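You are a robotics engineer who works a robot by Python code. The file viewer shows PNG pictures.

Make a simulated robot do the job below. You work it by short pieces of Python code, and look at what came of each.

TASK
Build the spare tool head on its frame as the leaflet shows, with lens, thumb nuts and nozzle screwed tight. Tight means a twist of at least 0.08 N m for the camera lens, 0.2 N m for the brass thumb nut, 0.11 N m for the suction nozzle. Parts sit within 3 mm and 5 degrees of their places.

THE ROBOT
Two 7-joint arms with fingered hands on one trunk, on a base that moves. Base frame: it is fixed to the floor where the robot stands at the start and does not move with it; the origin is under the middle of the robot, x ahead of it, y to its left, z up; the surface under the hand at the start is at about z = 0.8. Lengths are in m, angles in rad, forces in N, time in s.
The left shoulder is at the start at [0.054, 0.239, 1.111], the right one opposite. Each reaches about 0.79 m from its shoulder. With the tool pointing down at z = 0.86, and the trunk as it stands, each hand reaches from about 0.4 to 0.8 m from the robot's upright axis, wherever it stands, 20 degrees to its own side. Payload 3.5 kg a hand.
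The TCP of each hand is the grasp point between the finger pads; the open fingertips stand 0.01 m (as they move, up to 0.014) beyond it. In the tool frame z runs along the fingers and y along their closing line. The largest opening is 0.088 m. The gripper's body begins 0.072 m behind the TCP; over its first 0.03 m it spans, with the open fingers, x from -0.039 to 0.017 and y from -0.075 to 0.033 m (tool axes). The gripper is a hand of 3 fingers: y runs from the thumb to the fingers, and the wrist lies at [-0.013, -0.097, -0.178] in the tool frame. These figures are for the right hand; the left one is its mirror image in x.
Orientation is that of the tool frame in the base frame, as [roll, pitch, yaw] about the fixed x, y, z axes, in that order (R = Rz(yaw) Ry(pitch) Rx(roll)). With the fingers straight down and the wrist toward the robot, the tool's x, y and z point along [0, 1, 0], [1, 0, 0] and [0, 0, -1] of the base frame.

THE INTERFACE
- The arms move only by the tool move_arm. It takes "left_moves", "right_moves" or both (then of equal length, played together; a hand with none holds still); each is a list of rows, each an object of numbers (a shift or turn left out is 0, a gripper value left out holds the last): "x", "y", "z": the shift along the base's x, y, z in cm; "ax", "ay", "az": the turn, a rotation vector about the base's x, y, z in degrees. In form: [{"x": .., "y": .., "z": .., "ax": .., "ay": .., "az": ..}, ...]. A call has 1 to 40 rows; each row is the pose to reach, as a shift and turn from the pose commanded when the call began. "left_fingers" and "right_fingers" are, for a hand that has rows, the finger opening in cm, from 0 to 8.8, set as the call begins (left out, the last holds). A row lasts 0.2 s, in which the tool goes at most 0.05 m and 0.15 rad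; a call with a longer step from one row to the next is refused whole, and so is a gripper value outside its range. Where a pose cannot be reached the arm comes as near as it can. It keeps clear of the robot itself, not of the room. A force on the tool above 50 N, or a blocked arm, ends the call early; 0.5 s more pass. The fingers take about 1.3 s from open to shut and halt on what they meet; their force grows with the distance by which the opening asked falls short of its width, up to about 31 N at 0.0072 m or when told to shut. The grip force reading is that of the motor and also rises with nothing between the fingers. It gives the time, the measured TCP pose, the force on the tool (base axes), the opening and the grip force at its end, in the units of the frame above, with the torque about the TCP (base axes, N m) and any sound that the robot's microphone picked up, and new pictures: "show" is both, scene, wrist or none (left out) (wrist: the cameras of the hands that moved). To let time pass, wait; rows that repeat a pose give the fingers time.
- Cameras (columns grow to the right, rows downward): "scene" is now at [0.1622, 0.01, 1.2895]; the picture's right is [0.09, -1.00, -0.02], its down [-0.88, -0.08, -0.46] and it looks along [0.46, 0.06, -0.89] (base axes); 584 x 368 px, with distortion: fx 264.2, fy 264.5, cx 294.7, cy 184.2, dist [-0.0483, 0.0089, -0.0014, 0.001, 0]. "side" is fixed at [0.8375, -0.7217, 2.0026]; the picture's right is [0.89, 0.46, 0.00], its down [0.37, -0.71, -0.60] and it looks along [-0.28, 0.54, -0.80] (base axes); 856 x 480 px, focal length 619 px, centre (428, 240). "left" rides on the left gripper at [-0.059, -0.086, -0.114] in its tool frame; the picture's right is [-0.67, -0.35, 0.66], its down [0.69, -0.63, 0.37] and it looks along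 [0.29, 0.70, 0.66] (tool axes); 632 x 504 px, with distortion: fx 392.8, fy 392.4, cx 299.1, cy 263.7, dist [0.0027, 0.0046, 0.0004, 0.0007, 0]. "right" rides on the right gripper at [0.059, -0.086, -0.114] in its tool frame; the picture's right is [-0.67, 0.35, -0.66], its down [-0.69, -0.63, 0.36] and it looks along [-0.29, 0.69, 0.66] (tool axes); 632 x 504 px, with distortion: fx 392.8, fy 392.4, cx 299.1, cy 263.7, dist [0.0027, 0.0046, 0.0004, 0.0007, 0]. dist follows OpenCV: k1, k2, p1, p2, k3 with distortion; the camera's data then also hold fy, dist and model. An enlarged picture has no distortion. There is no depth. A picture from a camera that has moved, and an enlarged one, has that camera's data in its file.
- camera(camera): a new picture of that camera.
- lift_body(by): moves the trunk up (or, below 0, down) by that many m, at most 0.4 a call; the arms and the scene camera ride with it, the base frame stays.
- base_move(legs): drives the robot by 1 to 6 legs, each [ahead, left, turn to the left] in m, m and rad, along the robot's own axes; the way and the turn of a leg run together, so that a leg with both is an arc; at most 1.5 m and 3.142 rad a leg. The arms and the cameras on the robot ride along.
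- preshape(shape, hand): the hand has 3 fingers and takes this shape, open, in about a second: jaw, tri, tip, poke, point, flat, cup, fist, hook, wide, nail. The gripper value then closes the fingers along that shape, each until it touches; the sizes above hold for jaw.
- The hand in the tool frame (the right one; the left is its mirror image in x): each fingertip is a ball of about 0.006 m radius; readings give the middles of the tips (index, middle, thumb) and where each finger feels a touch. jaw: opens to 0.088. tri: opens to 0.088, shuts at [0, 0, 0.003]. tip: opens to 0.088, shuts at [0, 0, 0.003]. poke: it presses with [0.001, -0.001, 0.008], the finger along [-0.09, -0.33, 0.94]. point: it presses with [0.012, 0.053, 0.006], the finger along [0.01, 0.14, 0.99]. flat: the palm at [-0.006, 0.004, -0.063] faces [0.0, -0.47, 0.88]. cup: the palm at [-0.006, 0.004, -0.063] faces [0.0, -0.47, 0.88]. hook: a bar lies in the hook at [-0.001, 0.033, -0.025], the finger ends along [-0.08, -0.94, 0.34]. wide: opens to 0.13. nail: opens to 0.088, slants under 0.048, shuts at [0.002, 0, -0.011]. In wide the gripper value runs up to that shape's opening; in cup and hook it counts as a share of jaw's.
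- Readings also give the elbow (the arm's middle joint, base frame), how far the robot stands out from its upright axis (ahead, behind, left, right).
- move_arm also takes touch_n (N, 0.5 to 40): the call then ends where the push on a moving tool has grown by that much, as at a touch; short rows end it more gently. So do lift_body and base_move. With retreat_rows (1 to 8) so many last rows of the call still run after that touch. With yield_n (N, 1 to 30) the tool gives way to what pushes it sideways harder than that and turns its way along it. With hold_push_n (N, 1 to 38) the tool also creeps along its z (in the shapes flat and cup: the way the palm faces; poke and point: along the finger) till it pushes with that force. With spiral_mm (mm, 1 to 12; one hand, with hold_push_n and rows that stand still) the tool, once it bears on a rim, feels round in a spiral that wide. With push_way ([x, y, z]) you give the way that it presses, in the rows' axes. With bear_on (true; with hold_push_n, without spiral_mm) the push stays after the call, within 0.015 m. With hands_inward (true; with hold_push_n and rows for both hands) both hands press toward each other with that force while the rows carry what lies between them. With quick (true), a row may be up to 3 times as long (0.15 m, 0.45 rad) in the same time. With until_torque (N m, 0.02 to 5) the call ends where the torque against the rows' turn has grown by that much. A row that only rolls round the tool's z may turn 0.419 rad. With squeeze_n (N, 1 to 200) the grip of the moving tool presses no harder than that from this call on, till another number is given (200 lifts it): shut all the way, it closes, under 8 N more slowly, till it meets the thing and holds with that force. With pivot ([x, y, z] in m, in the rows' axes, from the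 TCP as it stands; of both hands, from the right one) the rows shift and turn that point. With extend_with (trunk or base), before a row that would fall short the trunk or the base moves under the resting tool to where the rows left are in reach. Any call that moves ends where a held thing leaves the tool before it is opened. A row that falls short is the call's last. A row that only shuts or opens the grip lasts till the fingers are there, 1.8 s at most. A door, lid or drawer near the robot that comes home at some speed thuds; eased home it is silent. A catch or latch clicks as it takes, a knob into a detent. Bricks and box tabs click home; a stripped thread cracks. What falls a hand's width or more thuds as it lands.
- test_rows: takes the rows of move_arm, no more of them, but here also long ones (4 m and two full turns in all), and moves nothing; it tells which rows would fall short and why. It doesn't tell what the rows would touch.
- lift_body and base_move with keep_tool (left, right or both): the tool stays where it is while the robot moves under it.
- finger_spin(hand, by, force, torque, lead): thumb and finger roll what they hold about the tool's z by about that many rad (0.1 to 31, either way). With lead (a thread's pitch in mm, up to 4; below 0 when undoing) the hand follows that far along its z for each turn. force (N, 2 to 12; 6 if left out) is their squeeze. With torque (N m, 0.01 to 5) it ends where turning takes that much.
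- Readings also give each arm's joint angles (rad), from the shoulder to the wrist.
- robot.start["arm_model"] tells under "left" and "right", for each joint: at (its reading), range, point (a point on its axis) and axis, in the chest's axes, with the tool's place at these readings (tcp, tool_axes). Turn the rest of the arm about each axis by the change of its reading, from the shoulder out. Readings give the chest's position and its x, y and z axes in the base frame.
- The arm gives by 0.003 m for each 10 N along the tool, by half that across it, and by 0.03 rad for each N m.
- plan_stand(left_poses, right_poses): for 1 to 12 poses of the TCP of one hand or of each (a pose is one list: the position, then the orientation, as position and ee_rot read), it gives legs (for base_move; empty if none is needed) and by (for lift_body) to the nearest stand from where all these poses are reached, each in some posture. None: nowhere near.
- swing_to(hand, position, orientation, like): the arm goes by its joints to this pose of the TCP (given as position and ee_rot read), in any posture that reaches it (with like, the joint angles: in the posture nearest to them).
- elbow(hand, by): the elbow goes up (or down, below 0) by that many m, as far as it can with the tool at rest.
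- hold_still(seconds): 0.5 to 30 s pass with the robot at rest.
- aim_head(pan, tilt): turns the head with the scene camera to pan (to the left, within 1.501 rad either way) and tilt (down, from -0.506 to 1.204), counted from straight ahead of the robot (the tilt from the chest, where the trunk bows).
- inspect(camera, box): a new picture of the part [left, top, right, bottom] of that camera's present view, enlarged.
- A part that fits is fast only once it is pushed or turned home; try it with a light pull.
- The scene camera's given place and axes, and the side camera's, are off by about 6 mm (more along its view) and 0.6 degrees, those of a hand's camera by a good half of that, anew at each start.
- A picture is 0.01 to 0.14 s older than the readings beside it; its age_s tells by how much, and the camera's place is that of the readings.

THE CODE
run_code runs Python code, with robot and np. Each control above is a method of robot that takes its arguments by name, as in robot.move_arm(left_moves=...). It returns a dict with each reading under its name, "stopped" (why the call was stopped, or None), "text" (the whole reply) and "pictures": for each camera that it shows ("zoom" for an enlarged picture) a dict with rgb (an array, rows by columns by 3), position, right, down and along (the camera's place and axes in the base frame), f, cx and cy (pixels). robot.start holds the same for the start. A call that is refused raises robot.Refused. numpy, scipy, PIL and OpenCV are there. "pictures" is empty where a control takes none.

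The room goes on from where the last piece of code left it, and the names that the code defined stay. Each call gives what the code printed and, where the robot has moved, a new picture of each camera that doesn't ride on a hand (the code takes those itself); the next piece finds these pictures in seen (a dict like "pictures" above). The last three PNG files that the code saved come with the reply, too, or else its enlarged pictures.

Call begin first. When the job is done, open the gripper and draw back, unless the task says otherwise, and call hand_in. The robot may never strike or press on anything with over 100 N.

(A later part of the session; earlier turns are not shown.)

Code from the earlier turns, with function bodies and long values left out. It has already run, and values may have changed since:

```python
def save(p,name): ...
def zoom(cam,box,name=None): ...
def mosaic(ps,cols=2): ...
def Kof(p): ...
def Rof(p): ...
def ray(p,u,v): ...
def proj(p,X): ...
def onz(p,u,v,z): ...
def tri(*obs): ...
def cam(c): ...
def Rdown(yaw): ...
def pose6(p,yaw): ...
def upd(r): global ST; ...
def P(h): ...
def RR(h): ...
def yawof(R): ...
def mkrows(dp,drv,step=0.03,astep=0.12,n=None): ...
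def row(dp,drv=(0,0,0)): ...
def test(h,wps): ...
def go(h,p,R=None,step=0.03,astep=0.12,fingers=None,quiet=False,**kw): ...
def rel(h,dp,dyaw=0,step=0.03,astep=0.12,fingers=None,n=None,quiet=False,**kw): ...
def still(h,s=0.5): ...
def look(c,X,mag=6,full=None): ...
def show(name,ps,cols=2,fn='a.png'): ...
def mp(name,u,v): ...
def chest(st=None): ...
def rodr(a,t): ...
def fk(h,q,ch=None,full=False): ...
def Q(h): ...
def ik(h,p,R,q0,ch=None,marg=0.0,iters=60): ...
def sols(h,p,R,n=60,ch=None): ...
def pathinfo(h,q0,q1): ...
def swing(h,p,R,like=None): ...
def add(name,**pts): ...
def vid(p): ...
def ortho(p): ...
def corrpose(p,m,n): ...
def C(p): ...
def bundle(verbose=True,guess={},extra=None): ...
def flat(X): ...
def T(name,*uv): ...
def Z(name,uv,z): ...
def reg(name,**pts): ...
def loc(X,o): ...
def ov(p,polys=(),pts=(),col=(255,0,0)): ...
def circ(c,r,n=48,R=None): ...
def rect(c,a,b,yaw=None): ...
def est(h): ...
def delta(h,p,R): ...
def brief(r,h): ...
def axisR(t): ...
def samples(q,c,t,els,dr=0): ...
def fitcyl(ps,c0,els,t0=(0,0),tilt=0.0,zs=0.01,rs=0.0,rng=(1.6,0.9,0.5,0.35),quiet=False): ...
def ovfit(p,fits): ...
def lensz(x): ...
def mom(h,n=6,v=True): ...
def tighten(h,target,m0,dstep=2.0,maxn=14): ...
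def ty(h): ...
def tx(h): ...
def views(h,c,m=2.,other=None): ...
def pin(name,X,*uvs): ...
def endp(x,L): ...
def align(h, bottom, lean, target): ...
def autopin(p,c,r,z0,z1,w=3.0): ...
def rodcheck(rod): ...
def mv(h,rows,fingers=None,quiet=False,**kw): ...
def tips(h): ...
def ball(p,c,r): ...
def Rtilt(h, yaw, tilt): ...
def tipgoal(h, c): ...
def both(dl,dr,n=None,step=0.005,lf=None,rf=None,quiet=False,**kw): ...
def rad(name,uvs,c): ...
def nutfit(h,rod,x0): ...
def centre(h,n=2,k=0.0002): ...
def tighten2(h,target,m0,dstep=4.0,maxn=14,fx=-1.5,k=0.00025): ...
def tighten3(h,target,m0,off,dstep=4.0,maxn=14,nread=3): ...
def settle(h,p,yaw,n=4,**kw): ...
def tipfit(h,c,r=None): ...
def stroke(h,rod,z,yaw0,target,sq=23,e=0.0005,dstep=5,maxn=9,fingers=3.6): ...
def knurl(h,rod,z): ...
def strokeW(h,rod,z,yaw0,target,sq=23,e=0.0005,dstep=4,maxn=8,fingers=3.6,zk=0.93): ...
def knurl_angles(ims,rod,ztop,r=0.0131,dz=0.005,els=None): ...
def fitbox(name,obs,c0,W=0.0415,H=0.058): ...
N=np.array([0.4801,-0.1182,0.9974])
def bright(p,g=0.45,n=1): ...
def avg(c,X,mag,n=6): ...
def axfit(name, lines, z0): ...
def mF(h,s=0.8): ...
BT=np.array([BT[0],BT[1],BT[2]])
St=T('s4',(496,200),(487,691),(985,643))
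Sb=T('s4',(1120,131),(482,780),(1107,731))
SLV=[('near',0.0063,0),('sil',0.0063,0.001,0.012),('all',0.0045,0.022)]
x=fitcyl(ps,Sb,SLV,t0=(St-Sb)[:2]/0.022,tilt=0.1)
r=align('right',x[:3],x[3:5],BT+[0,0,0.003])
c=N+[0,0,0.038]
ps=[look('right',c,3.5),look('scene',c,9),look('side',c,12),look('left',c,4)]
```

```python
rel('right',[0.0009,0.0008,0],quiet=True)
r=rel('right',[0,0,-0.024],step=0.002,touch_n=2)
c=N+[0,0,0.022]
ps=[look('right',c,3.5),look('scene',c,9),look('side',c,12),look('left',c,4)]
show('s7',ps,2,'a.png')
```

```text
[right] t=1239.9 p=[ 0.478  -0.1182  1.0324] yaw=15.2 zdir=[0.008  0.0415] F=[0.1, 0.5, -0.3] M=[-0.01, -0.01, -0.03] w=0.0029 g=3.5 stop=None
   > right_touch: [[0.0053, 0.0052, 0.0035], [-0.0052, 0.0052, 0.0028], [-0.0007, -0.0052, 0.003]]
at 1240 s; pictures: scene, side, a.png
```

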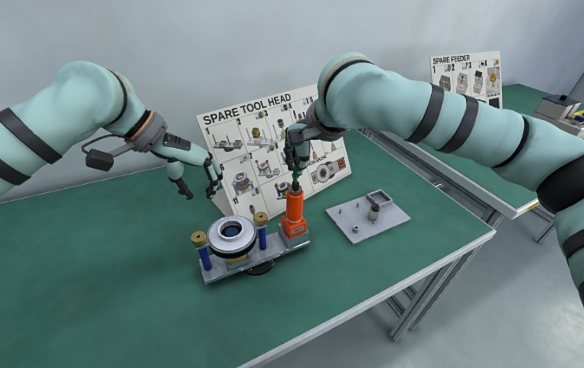

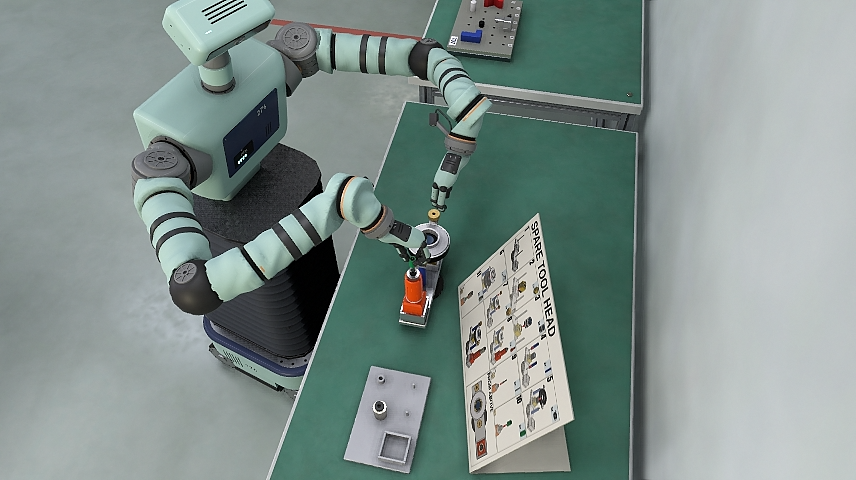

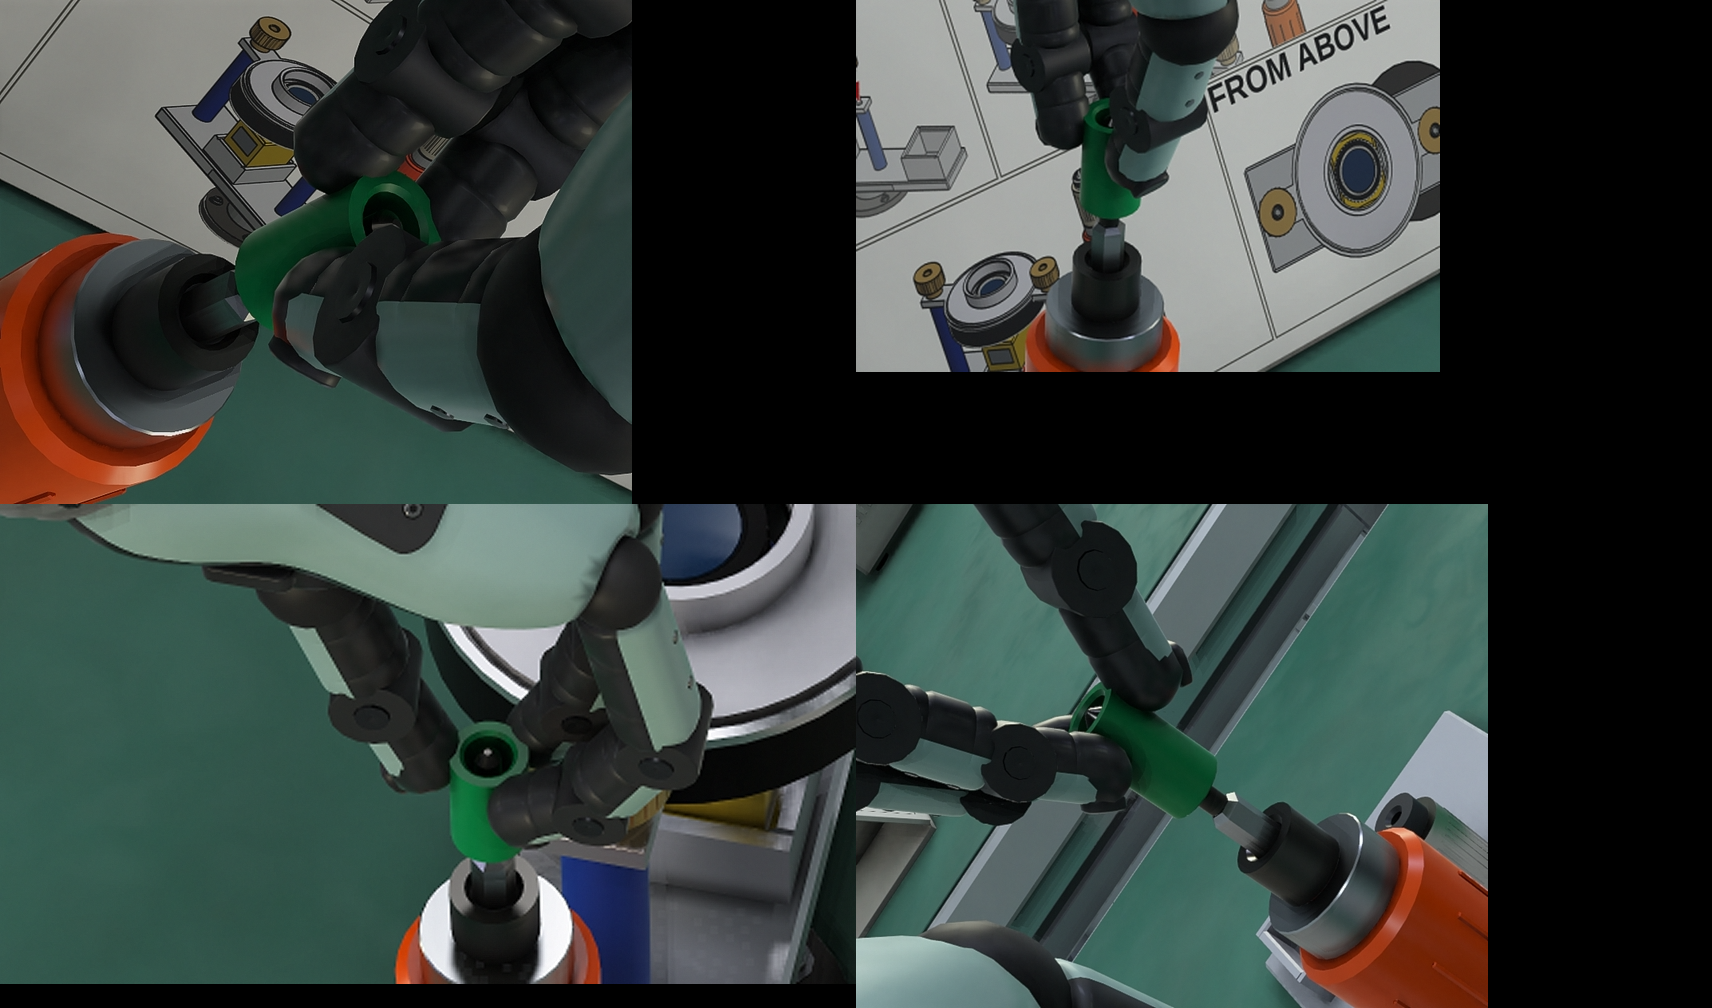

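```python
r=rel('right',[0,0,-0.020],step=0.001,touch_n=2)
still('right')
c=N+[0,0,0.014]
ps=[look('right',c,3.5),look('scene',c,9),look('side',c,12),look('left',c,4)]
show('s8',ps,2,'a.png')
```

```text
[right] t=1244.3 p=[ 0.4805 -0.1184  1.0162] yaw=15.2 zdir=[0.008  0.0415] F=[-0.8, -1.4, 1.3] M=[-0.01, 0.03, 0.0] w=0.0028 g=4.4 stop=stopped in row 20 (right hand): the force on the tool changed by as much as was asked; the commanded pose now lies on the row's line, as far along as the tool got
   > right_touch: [[0.0051, 0.0056, 0.0025], [-0.0055, 0.0056, 0.0022], [0.0001, -0.0047, 0.0028]]
[right] t=1244.8 p=[ 0.4802 -0.1158  1.0158] yaw=15.1 zdir=[0.0095 0.0399] F=[-1.0, -0.4, 1.0] M=[-0.02, -0.02, -0.01] w=0.0028 g=4.0 stop=None
   > right_mean force: [-0.06, -0.6, 0.99]
   > right_touch: [[0.005, 0.0048, 0.0037], [-0.0047, 0.0059, 0.0037], [-0.0001, -0.0053, 0.0025]]
at 1245 s; pictures: scene, side, a.png
```

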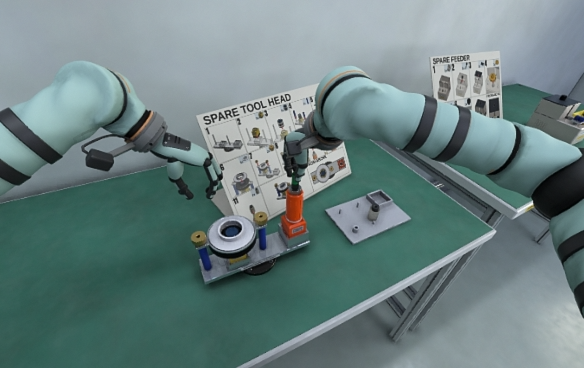

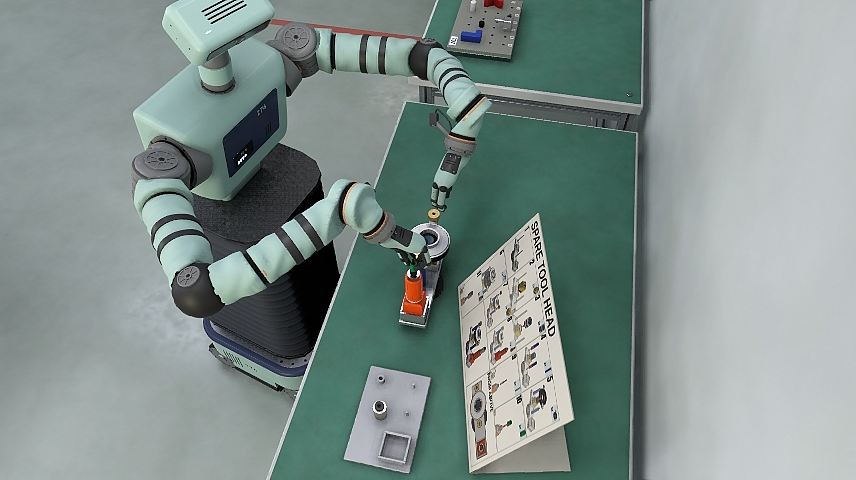

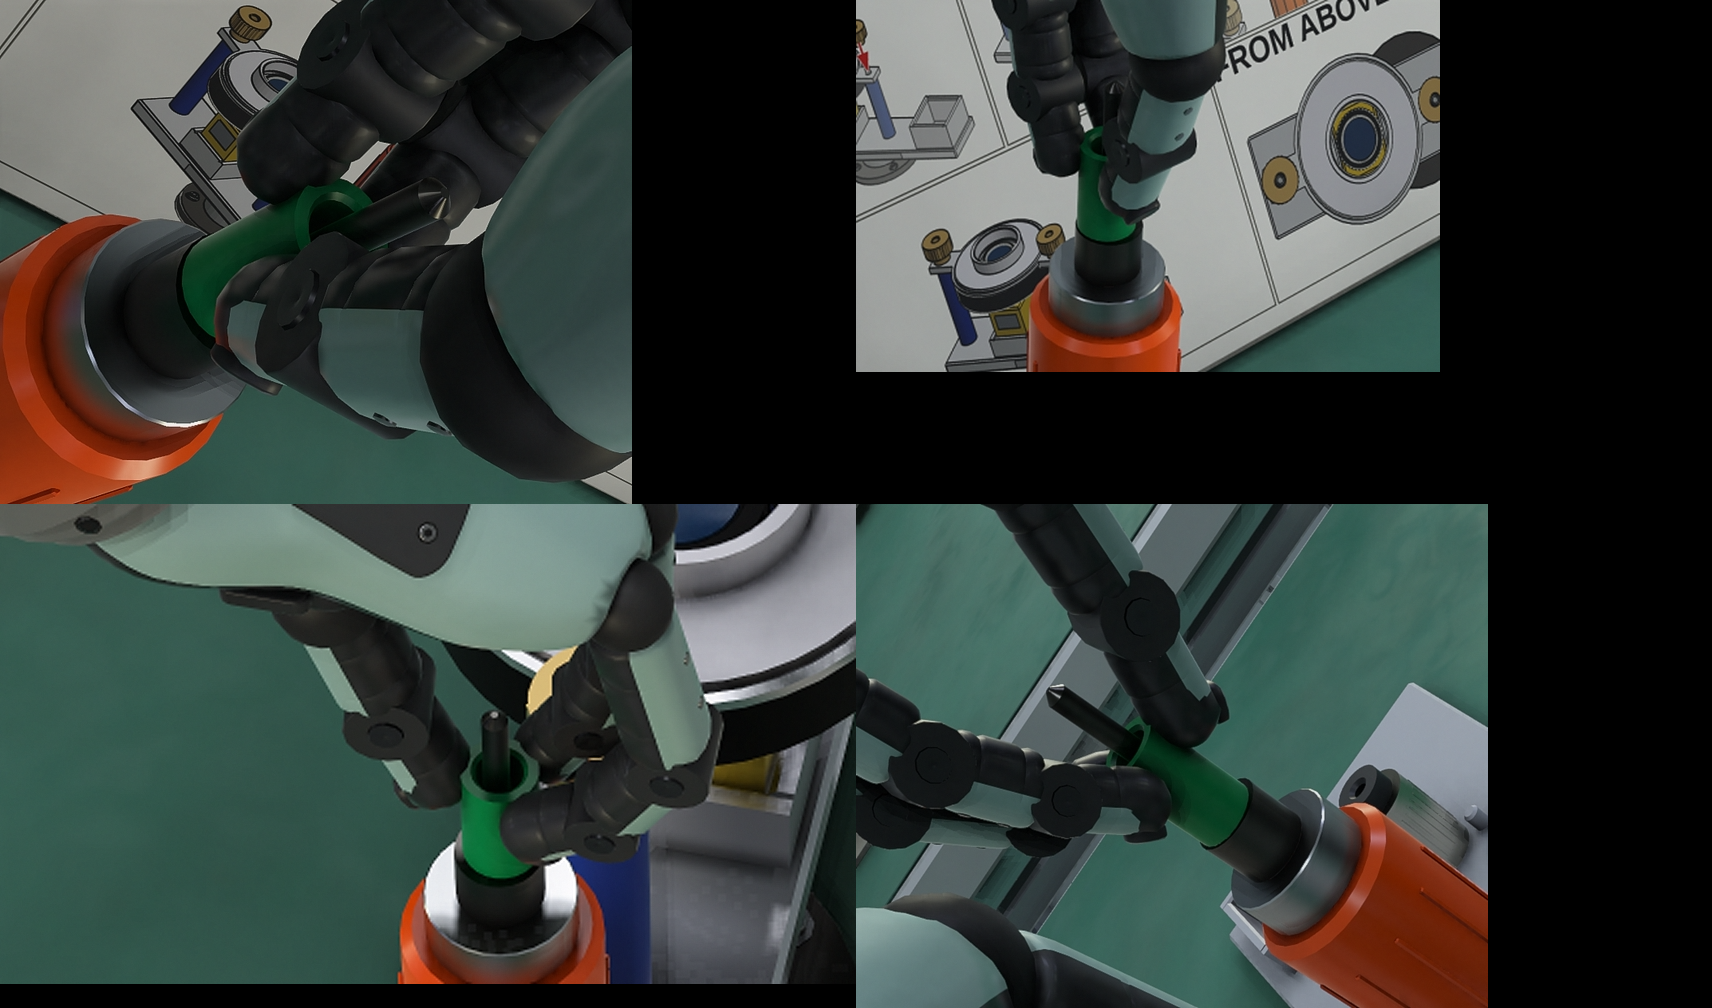

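```python
r=robot.move_arm(right_moves=[{}]*12,right_fingers=2.6); upd(r); brief(r,'right')
rel('right',[0,0,0.05],step=0.008)
c=N+[0,0,0.014]
ps=[look('right',c,4),look('scene',c,9),look('side',c,12),look('left',c,4)]
show('s9',ps,2,'a.png')
```

```text
[right] t=1248.3 p=[ 0.4804 -0.1155  1.0154] yaw=15.1 zdir=[0.008  0.0415] F=[0.5, -0.2, -0.5] M=[-0.01, 0.02, 0.01] w=0.0271 g=0.0 stop=None
   > right_mean force: [-0.06, -0.14, 0.14]
[right] t=1250.2 p=[ 0.4799 -0.1158  1.0661] yaw=15.1 zdir=[0.008  0.0415] F=[0.2, 0.0, 0.1] M=[-0.02, 0.0, -0.02] w=0.0271 g=0.0 stop=None
at 1250 s; pictures: scene, side, a.png
```

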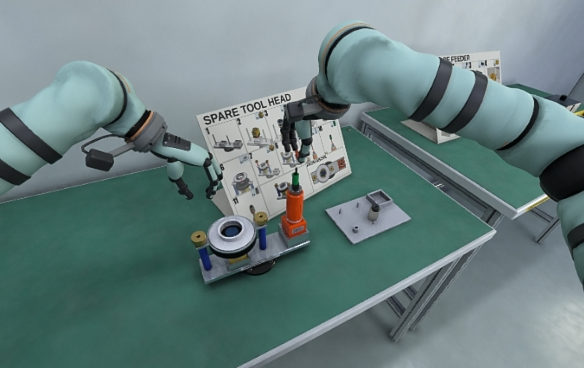

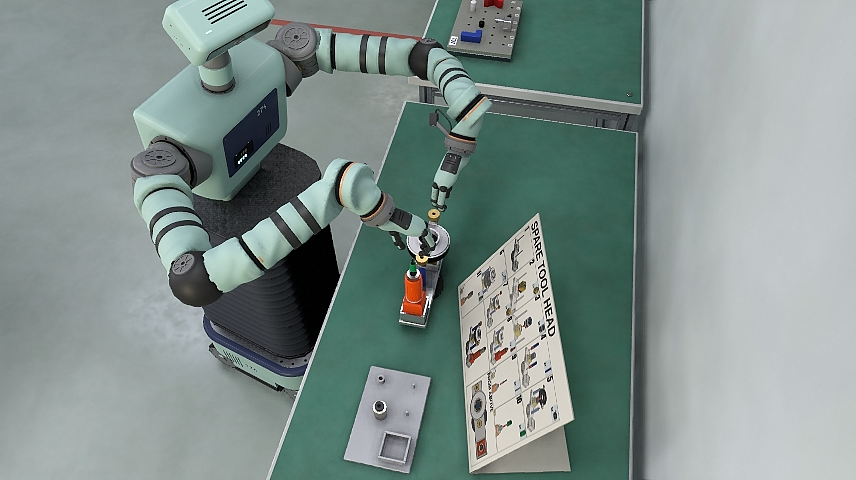

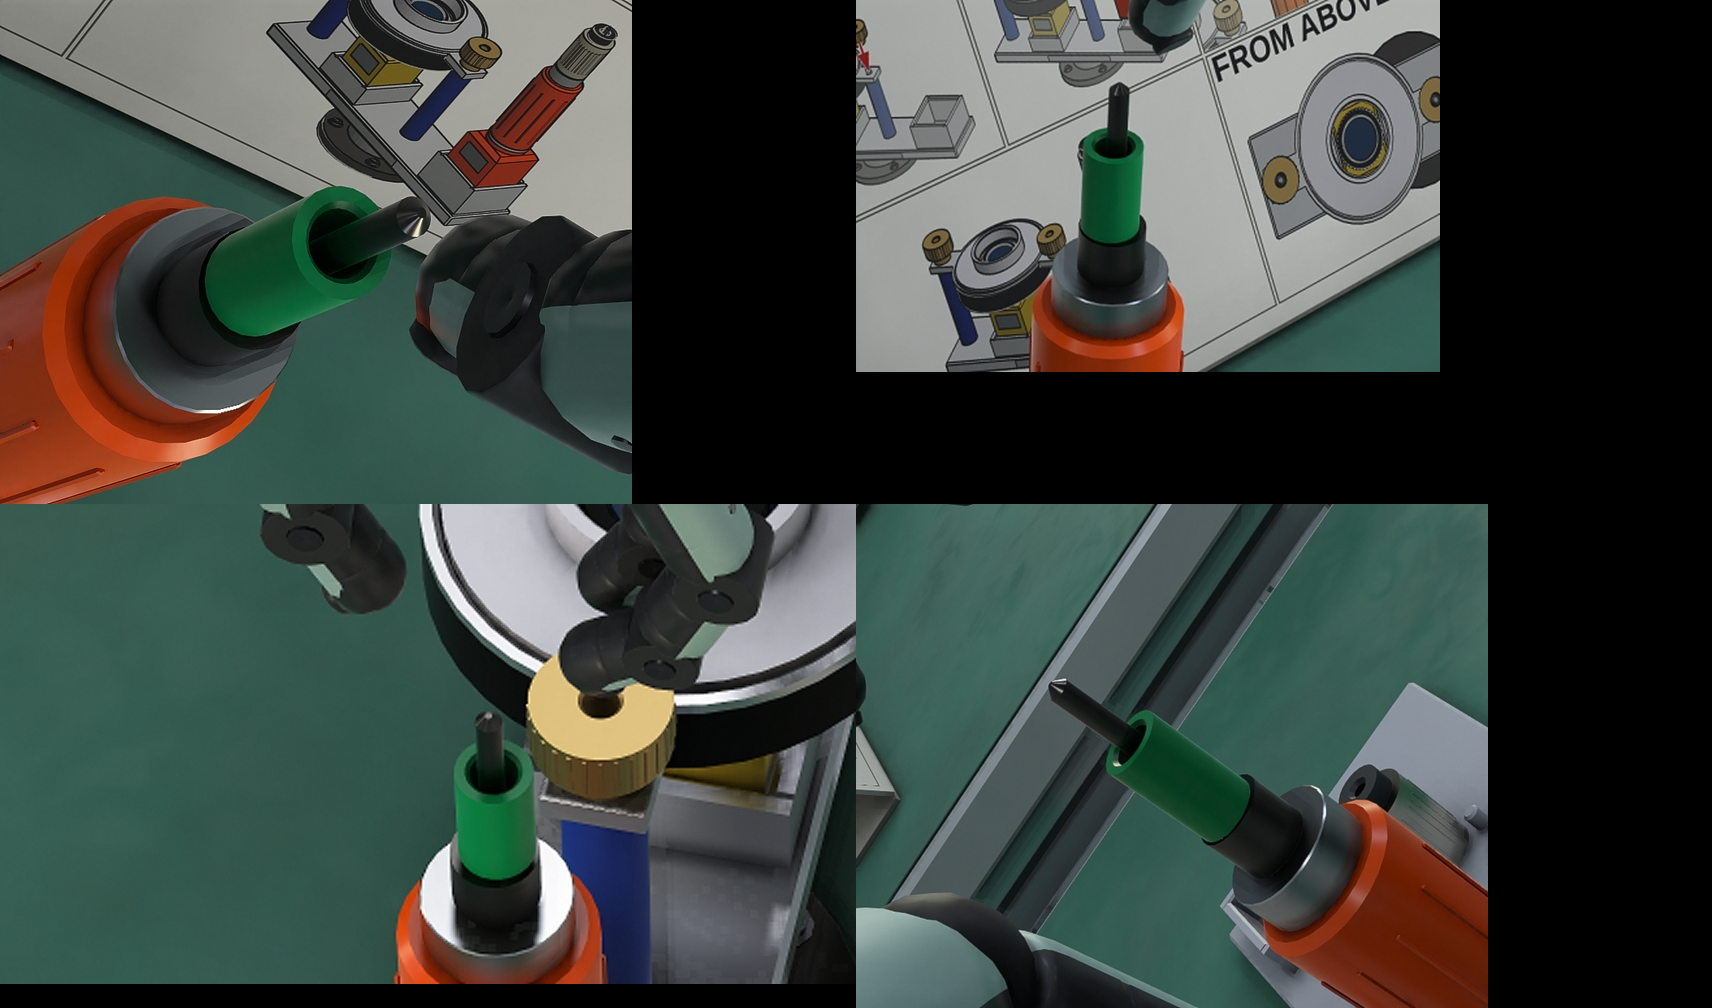

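```python
go('right',[0.50,-0.22,1.07],15,fingers=4.6)
go('right',[0.5236,-0.3458,0.95],15)
r=robot.aim_head(pan=-0.45,tilt=0.7); upd(r)
settle('right',[0.5236,-0.3458,0.88],15,n=2)
c=np.array([0.5236,-0.3458,0.84])
ps=[look('right',c,3.5),look('scene',c,10),look('side',c,14)]
show('n1',ps,2,'a.png')
```

```text
[right] t=1252.1 p=[ 0.4992 -0.2182  1.0688] yaw=14.9 zdir=[0.001  0.0065] F=[0.5, 0.9, 0.8] M=[0.02, 0.04, 0.02] w=0.0447 g=0.1 stop=None
[right] t=1253.9 p=[ 0.5227 -0.3469  0.947 ] yaw=14.9 zdir=[-0.0021  0.0015] F=[0.8, 0.5, -0.3] M=[0.01, 0.01, 0.01] w=0.0442 g=0.1 stop=None
at 1260 s; pictures: scene, side, a.png
```

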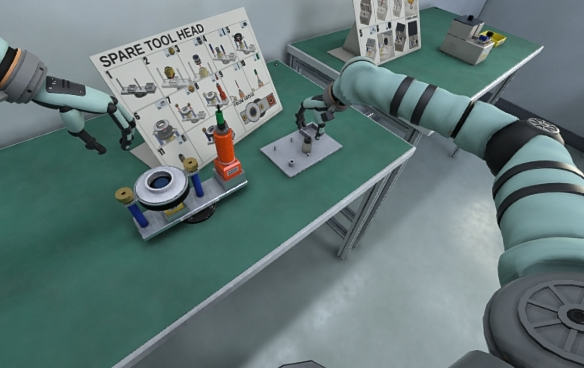

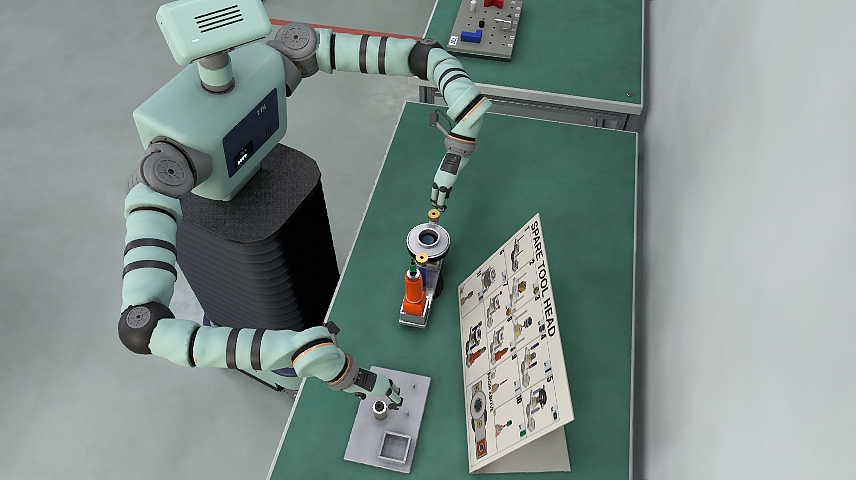

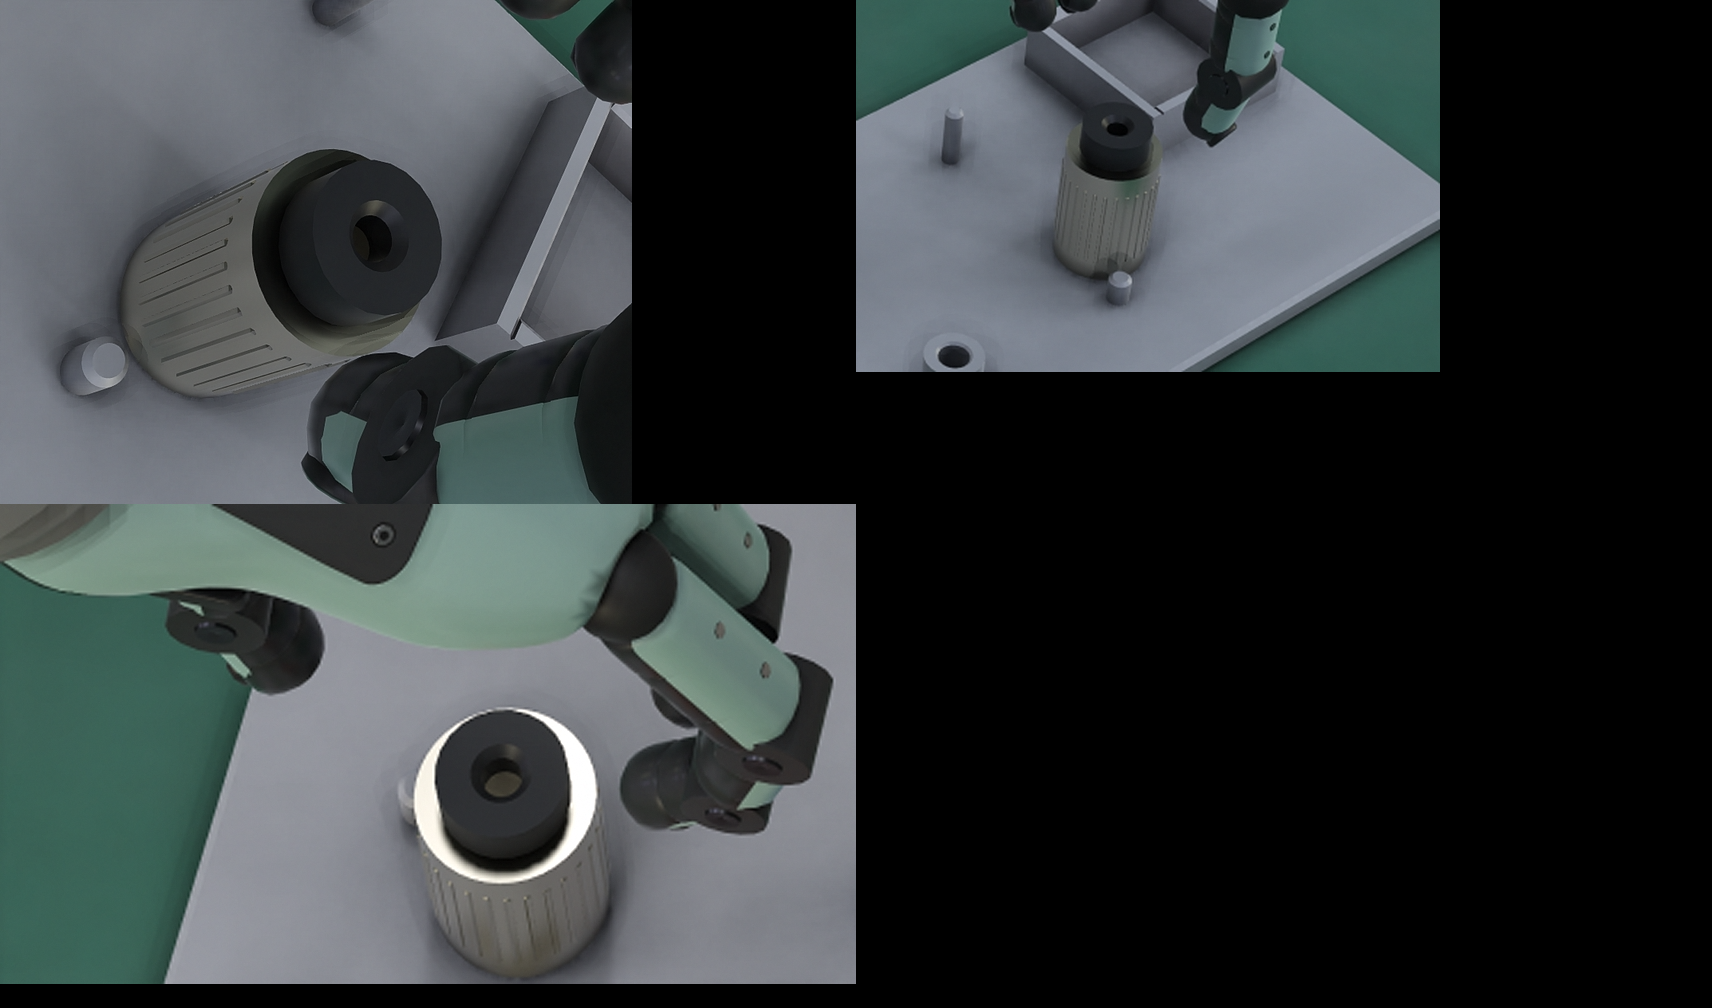

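```python
NZ=T('n1',(379,236),(1118,126),(500,772))
x=fitcyl(ps,NZ,[('all',0.009,0)],rs=0.001)
x2=fitcyl(ps,NZ+[0,0,-0.009],[('near',0.0125,0),('sil',0.0125,-0.002,-0.025)],rs=0.001)
polys=[circ(NZ,0.009+x[5]),circ(x2[:3],0.0125+x2[5]),circ([NZ[0],NZ[1],0.8115],0.0125+x2[5])]
show('n2',[ov(p,polys) for p in ps],2,'a.png')
```

```text
[ 0.5237 -0.3459  0.8561] [0.4 0.4 0. ]
fit [ 0.5237 -0.346   0.8557] lean deg [-0. -0.] dr mm 0.44 inliers 62 / 74
fit [ 0.5237 -0.346   0.8475] lean deg [ 0. -0.] dr mm 0.33 inliers 81 / 95
at 1260 s; pictures: a.png
```

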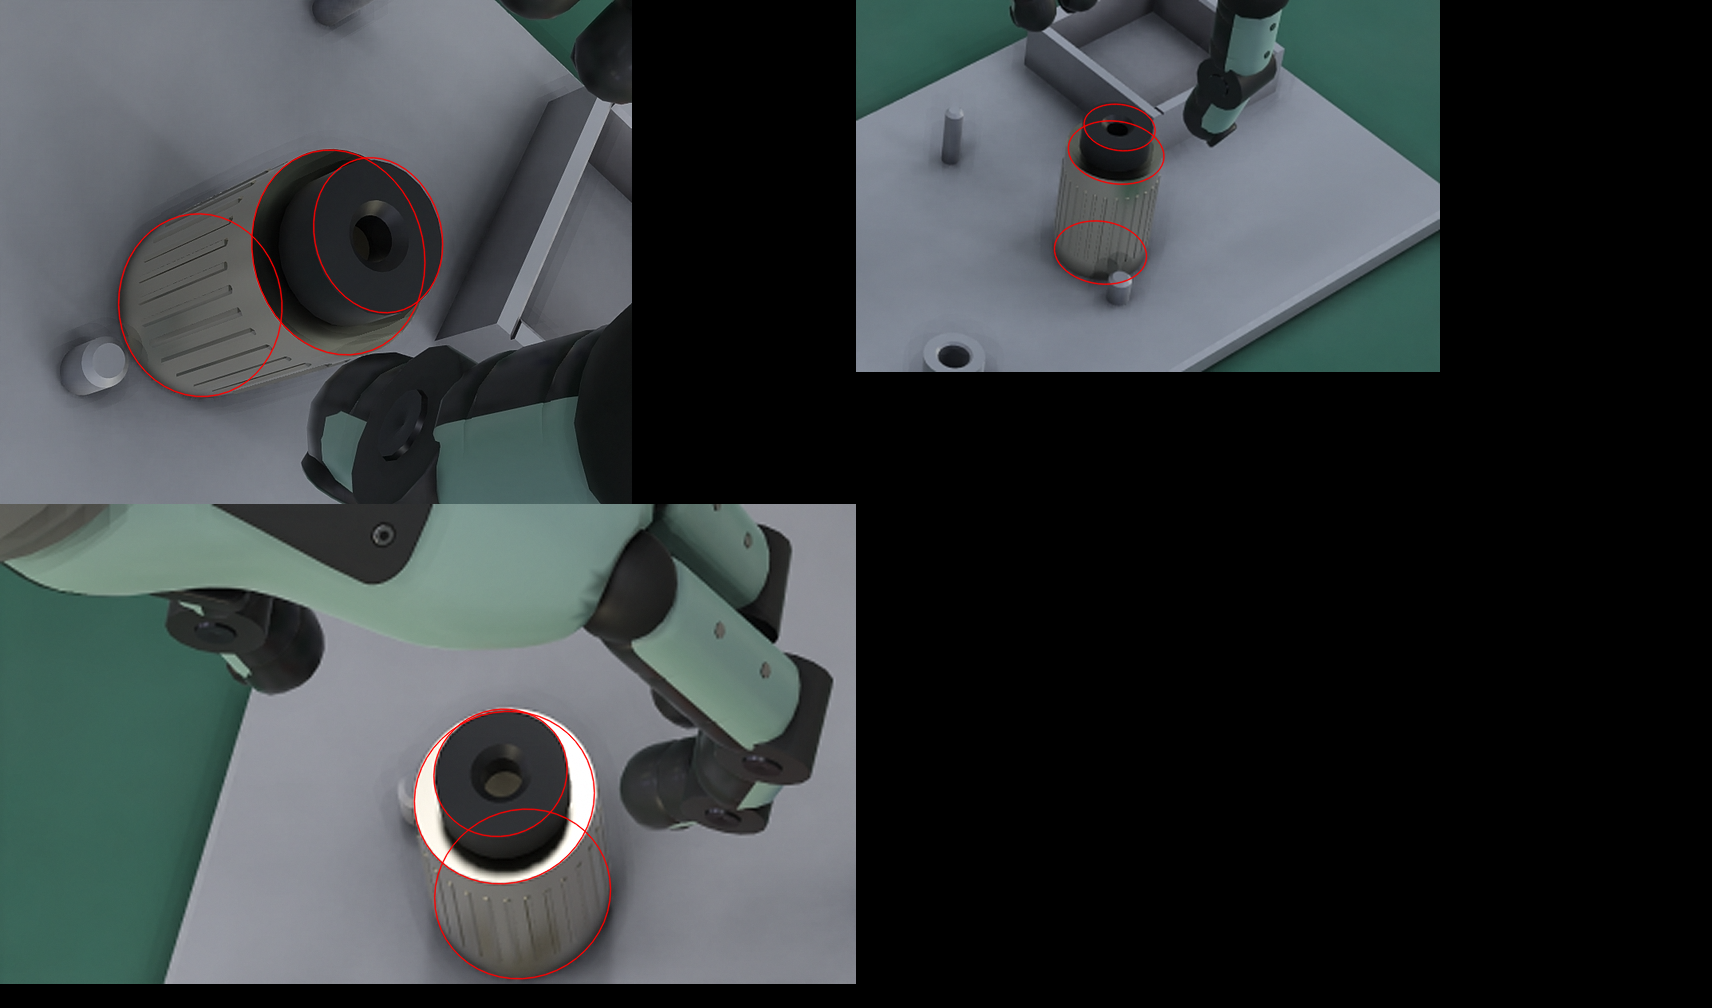

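```python
NZ=np.array([0.5237,-0.3460,0.8557])
g=NZ-0.0003*ty('right')
go('right',[g[0],g[1],0.8385],15,step=0.004,touch_n=2.5)
ps=[look('right',c,3.5),look('scene',c,10)]
xw=fitcyl(ps[:1],NZ,[('all',0.0094,0),('near',0.01285,-0.0082),('sil',0.01285,-0.012,-0.035)],zs=0.0003)
print('tool offs',RR('right').inv().apply(xw[:3]-P('right'))*1000)
r=robot.move_arm(right_moves=[{}]*4,right_fingers=2.8,squeeze_n=4); upd(r)
r=robot.move_arm(right_moves=[{}]*8,right_fingers=0.0,squeeze_n=4); upd(r); brief(r,'right'); print(r['right_fingertips'])
r=robot.move_arm(right_moves=[{}]*8,right_fingers=0.0,squeeze_n=8); upd(r); brief(r,'right')
rel('right',[0,0,0.006],step=0.002,touch_n=4); still('right',1.5)
ps+=[look('right',c,3.5),look('scene',c,10)]
show('n3',ps,2,'a.png')
```

```text
[right] t=1262.5 p=[ 0.5234 -0.346   0.8379] yaw=14.9 zdir=[ 0.004 -0.001] F=[-0.3, -1.1, 0.8] M=[0.01, 0.02, -0.01] w=0.0442 g=0.2 stop=None
fit [ 0.524  -0.3467  0.8554] lean deg [-0. -0.] dr mm -0.00 inliers 77 / 79
tool offs [ -0.8619   0.4136 -17.4991]
[right] t=1266.3 p=[ 0.5235 -0.346   0.8376] yaw=14.9 zdir=[ 0.004 -0.001] F=[0.6, 0.4, -0.4] M=[-0.04, 0.01, -0.02] w=0.0212 g=3.9 stop=None
   > right_mean force: [0.06, 0.3, -0.02]
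   > right_touch: [[0.005, 0.0133, 0.0032], [-0.0057, 0.0133, 0.0027], [-0.0001, -0.0118, 0.0016]]
[[0.007, 0.0156, 0.003], [-0.0078, 0.0168, 0.0029], [-0.0004, -0.0172, 0.0016]]
[right] t=1268.0 p=[ 0.5235 -0.346   0.8377] yaw=14.9 zdir=[ 0.004 -0.001] F=[-1.1, 0.6, 0.5] M=[0.01, -0.01, -0.02] w=0.0188 g=7.6 stop=None
   > right_mean force: [-0.2, -0.07, 0.19]
   > right_touch: [[0.0049, 0.0128, 0.0038], [-0.0045, 0.0121, 0.0031], [0.0008, -0.012, 0.0039]]
[right] t=1269.0 p=[ 0.5228 -0.3462  0.8437] yaw=14.9 zdir=[0.0035 0.0009] F=[0.1, -0.9, 0.2] M=[0.03, 0.05, -0.02] w=0.0189 g=8.0 stop=None
   > right_touch: [[0.005, 0.0131, 0.0036], [-0.0056, 0.0131, 0.0033], [-0.0004, -0.012, 0.0034]]
[right] t=1270.5 p=[ 0.5229 -0.3464  0.8436] yaw=14.9 zdir=[ 0.004 -0.001] F=[0.0, -0.2, -1.7] M=[-0.01, -0.03, -0.01] w=0.019 g=7.8 stop=None
   > right_mean force: [-0.01, -0.13, -0.49]
   > right_touch: [[0.0058, 0.0113, 0.0031], [-0.0048, 0.013, 0.0028], [-0.0002, -0.0117, 0.0034]]
at 1271 s; pictures: scene, side, a.png
```

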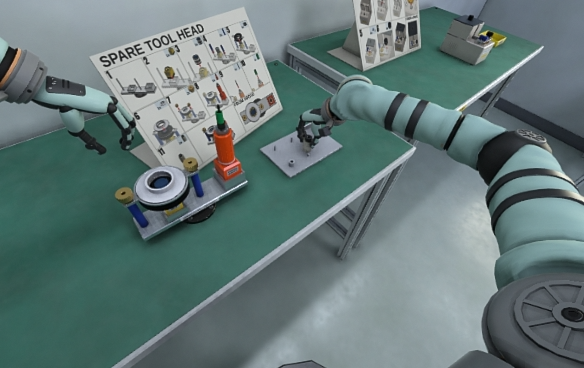

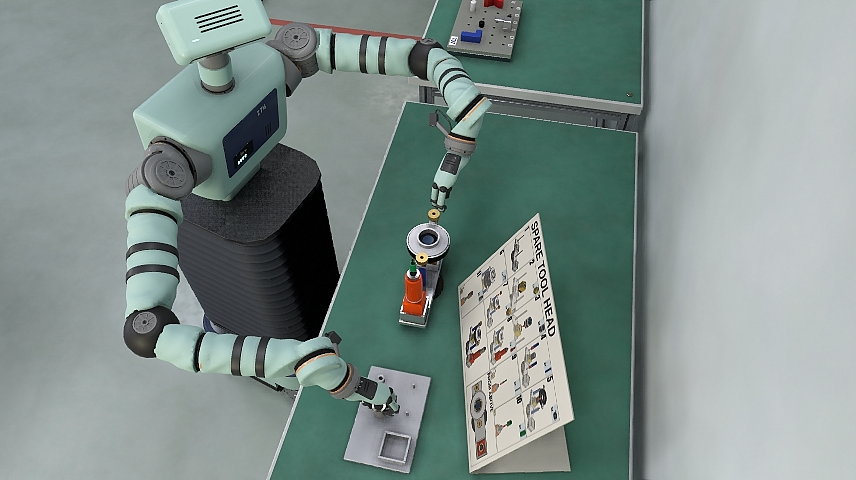

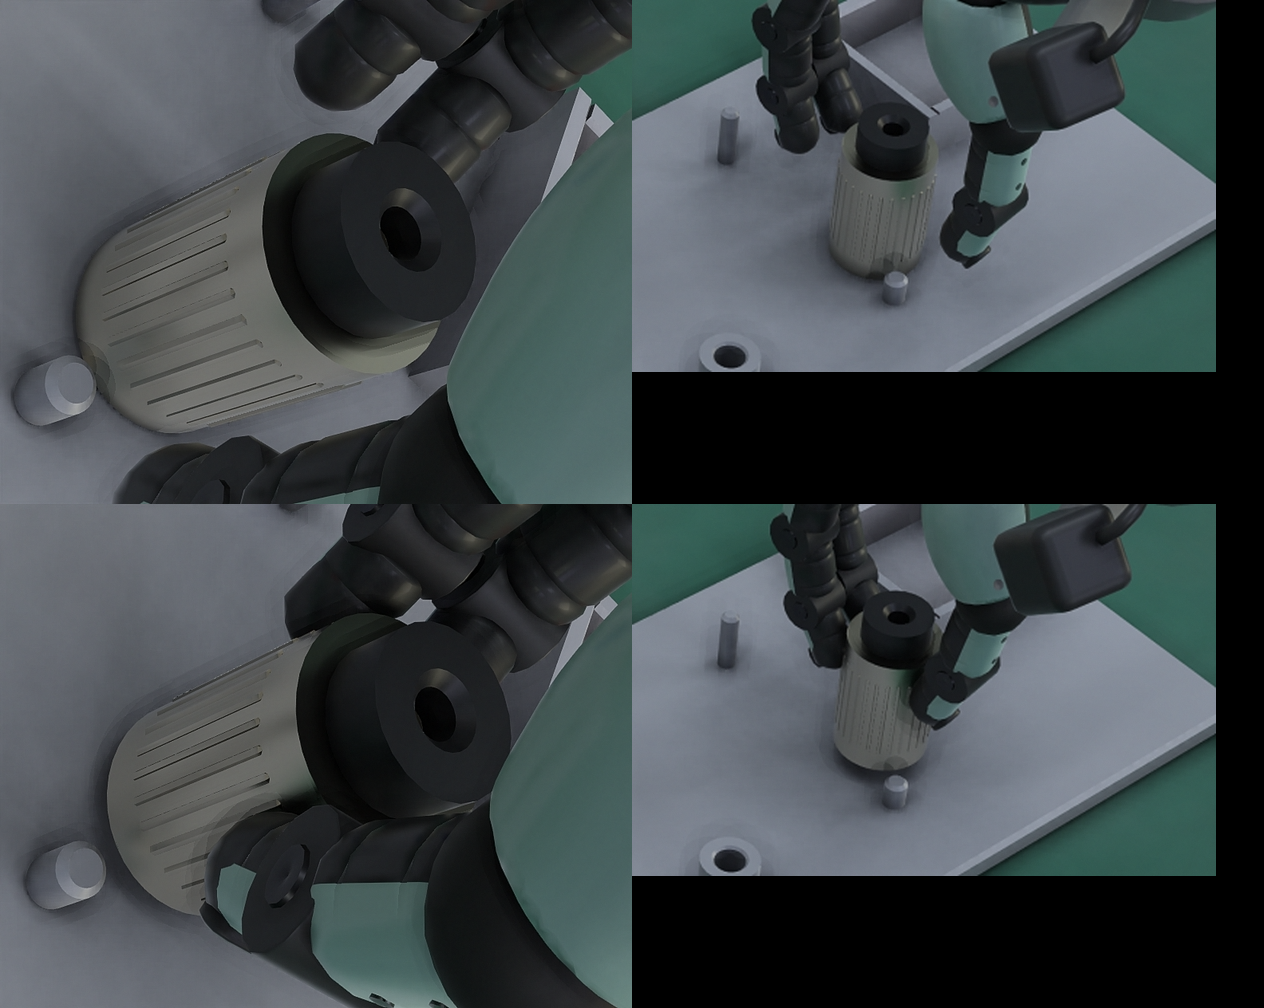

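```python
rel('right',[0,0,0.03],step=0.005,touch_n=4)
go('right',[0.523,-0.346,1.095],15,step=0.02)
go('right',[0.49,-0.20,1.095],15,step=0.02)
print(test('right',[([N[0],N[1],1.095],85),([N[0],N[1],1.02],85),([N[0],N[1],1.02],20),([N[0],N[1],1.02],-45)]))
go('right',[N[0],N[1]-0.001,1.095],85,step=0.02)
r=robot.aim_head(pan=-0.2,tilt=0.5); upd(r)
settle('right',[N[0],N[1]-0.001,1.071],85,n=2); still('right'); print(Q('right'))
c=N+[0,0,0.045]
ps=[look('right',c,2.6),look('scene',c,7),look('side',c,10),look('left',c,3)]
show('n4',ps,2,'a.png')
```

```text
[right] t=1272.1 p=[ 0.5237 -0.3464  0.8748] yaw=14.9 zdir=[ 0.004 -0.001] F=[-0.3, -0.2, -0.2] M=[0.01, 0.03, -0.02] w=0.019 g=7.1 stop=None
   > right_touch: [[0.0056, 0.0122, 0.0023], [-0.0047, 0.013, 0.0027], [-0.0001, -0.012, 0.0033]]
[right] t=1274.9 p=[ 0.5214 -0.3471  1.0959] yaw=14.9 zdir=[0.0035 0.0009] F=[-0.7, 0.2, -0.2] M=[0.0, 0.02, 0.01] w=0.0199 g=7.6 stop=None
   > right_touch: [[0.0054, 0.0127, 0.0032], [-0.0059, 0.0128, 0.0029], [0.0008, -0.0118, 0.0032]]
[right] t=1277.1 p=[ 0.4917 -0.1996  1.0955] yaw=14.9 zdir=[-0.0035 -0.0009] F=[0.0, -0.4, -0.5] M=[0.01, -0.01, 0.01] w=0.0198 g=8.1 stop=None
   > right_touch: [[0.0056, 0.0129, 0.0022], [-0.0069, 0.0125, 0.0032], [-0.0001, -0.0122, 0.0033]]
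every row is in reach
right fingertips at the last pose, as now bent (base frame): [[0.496, -0.124, 1.017], [0.486, -0.135, 1.017], [0.469, -0.107, 1.017]]
None
[right] t=1279.9 p=[ 0.4799 -0.1181  1.0957] yaw=84.9 zdir=[0.001  0.0005] F=[0.1, 0.2, -1.0] M=[0.02, -0.02, -0.03] w=0.0195 g=8.5 stop=None
   > right_touch: [[0.0061, 0.0129, 0.003], [-0.0061, 0.0132, 0.003], [0.0001, -0.0118, 0.003]]
[right] t=1285.2 p=[ 0.48   -0.119   1.0715] yaw=84.9 zdir=[-0.0009  0.0007] F=[-0.8, 0.8, -0.8] M=[0.02, -0.01, -0.02] w=0.019 g=8.2 stop=None
   > right_mean force: [0.35, 0.05, -0.06]
   > right_touch: [[0.0042, 0.0122, 0.003], [-0.0052, 0.0127, 0.0032], [-0.0003, -0.0118, 0.0025]]
[ 1.564  0.848 -0.747  1.253  2.429 -1.848 -0.115]
at 1285 s; pictures: scene, side, a.png
```

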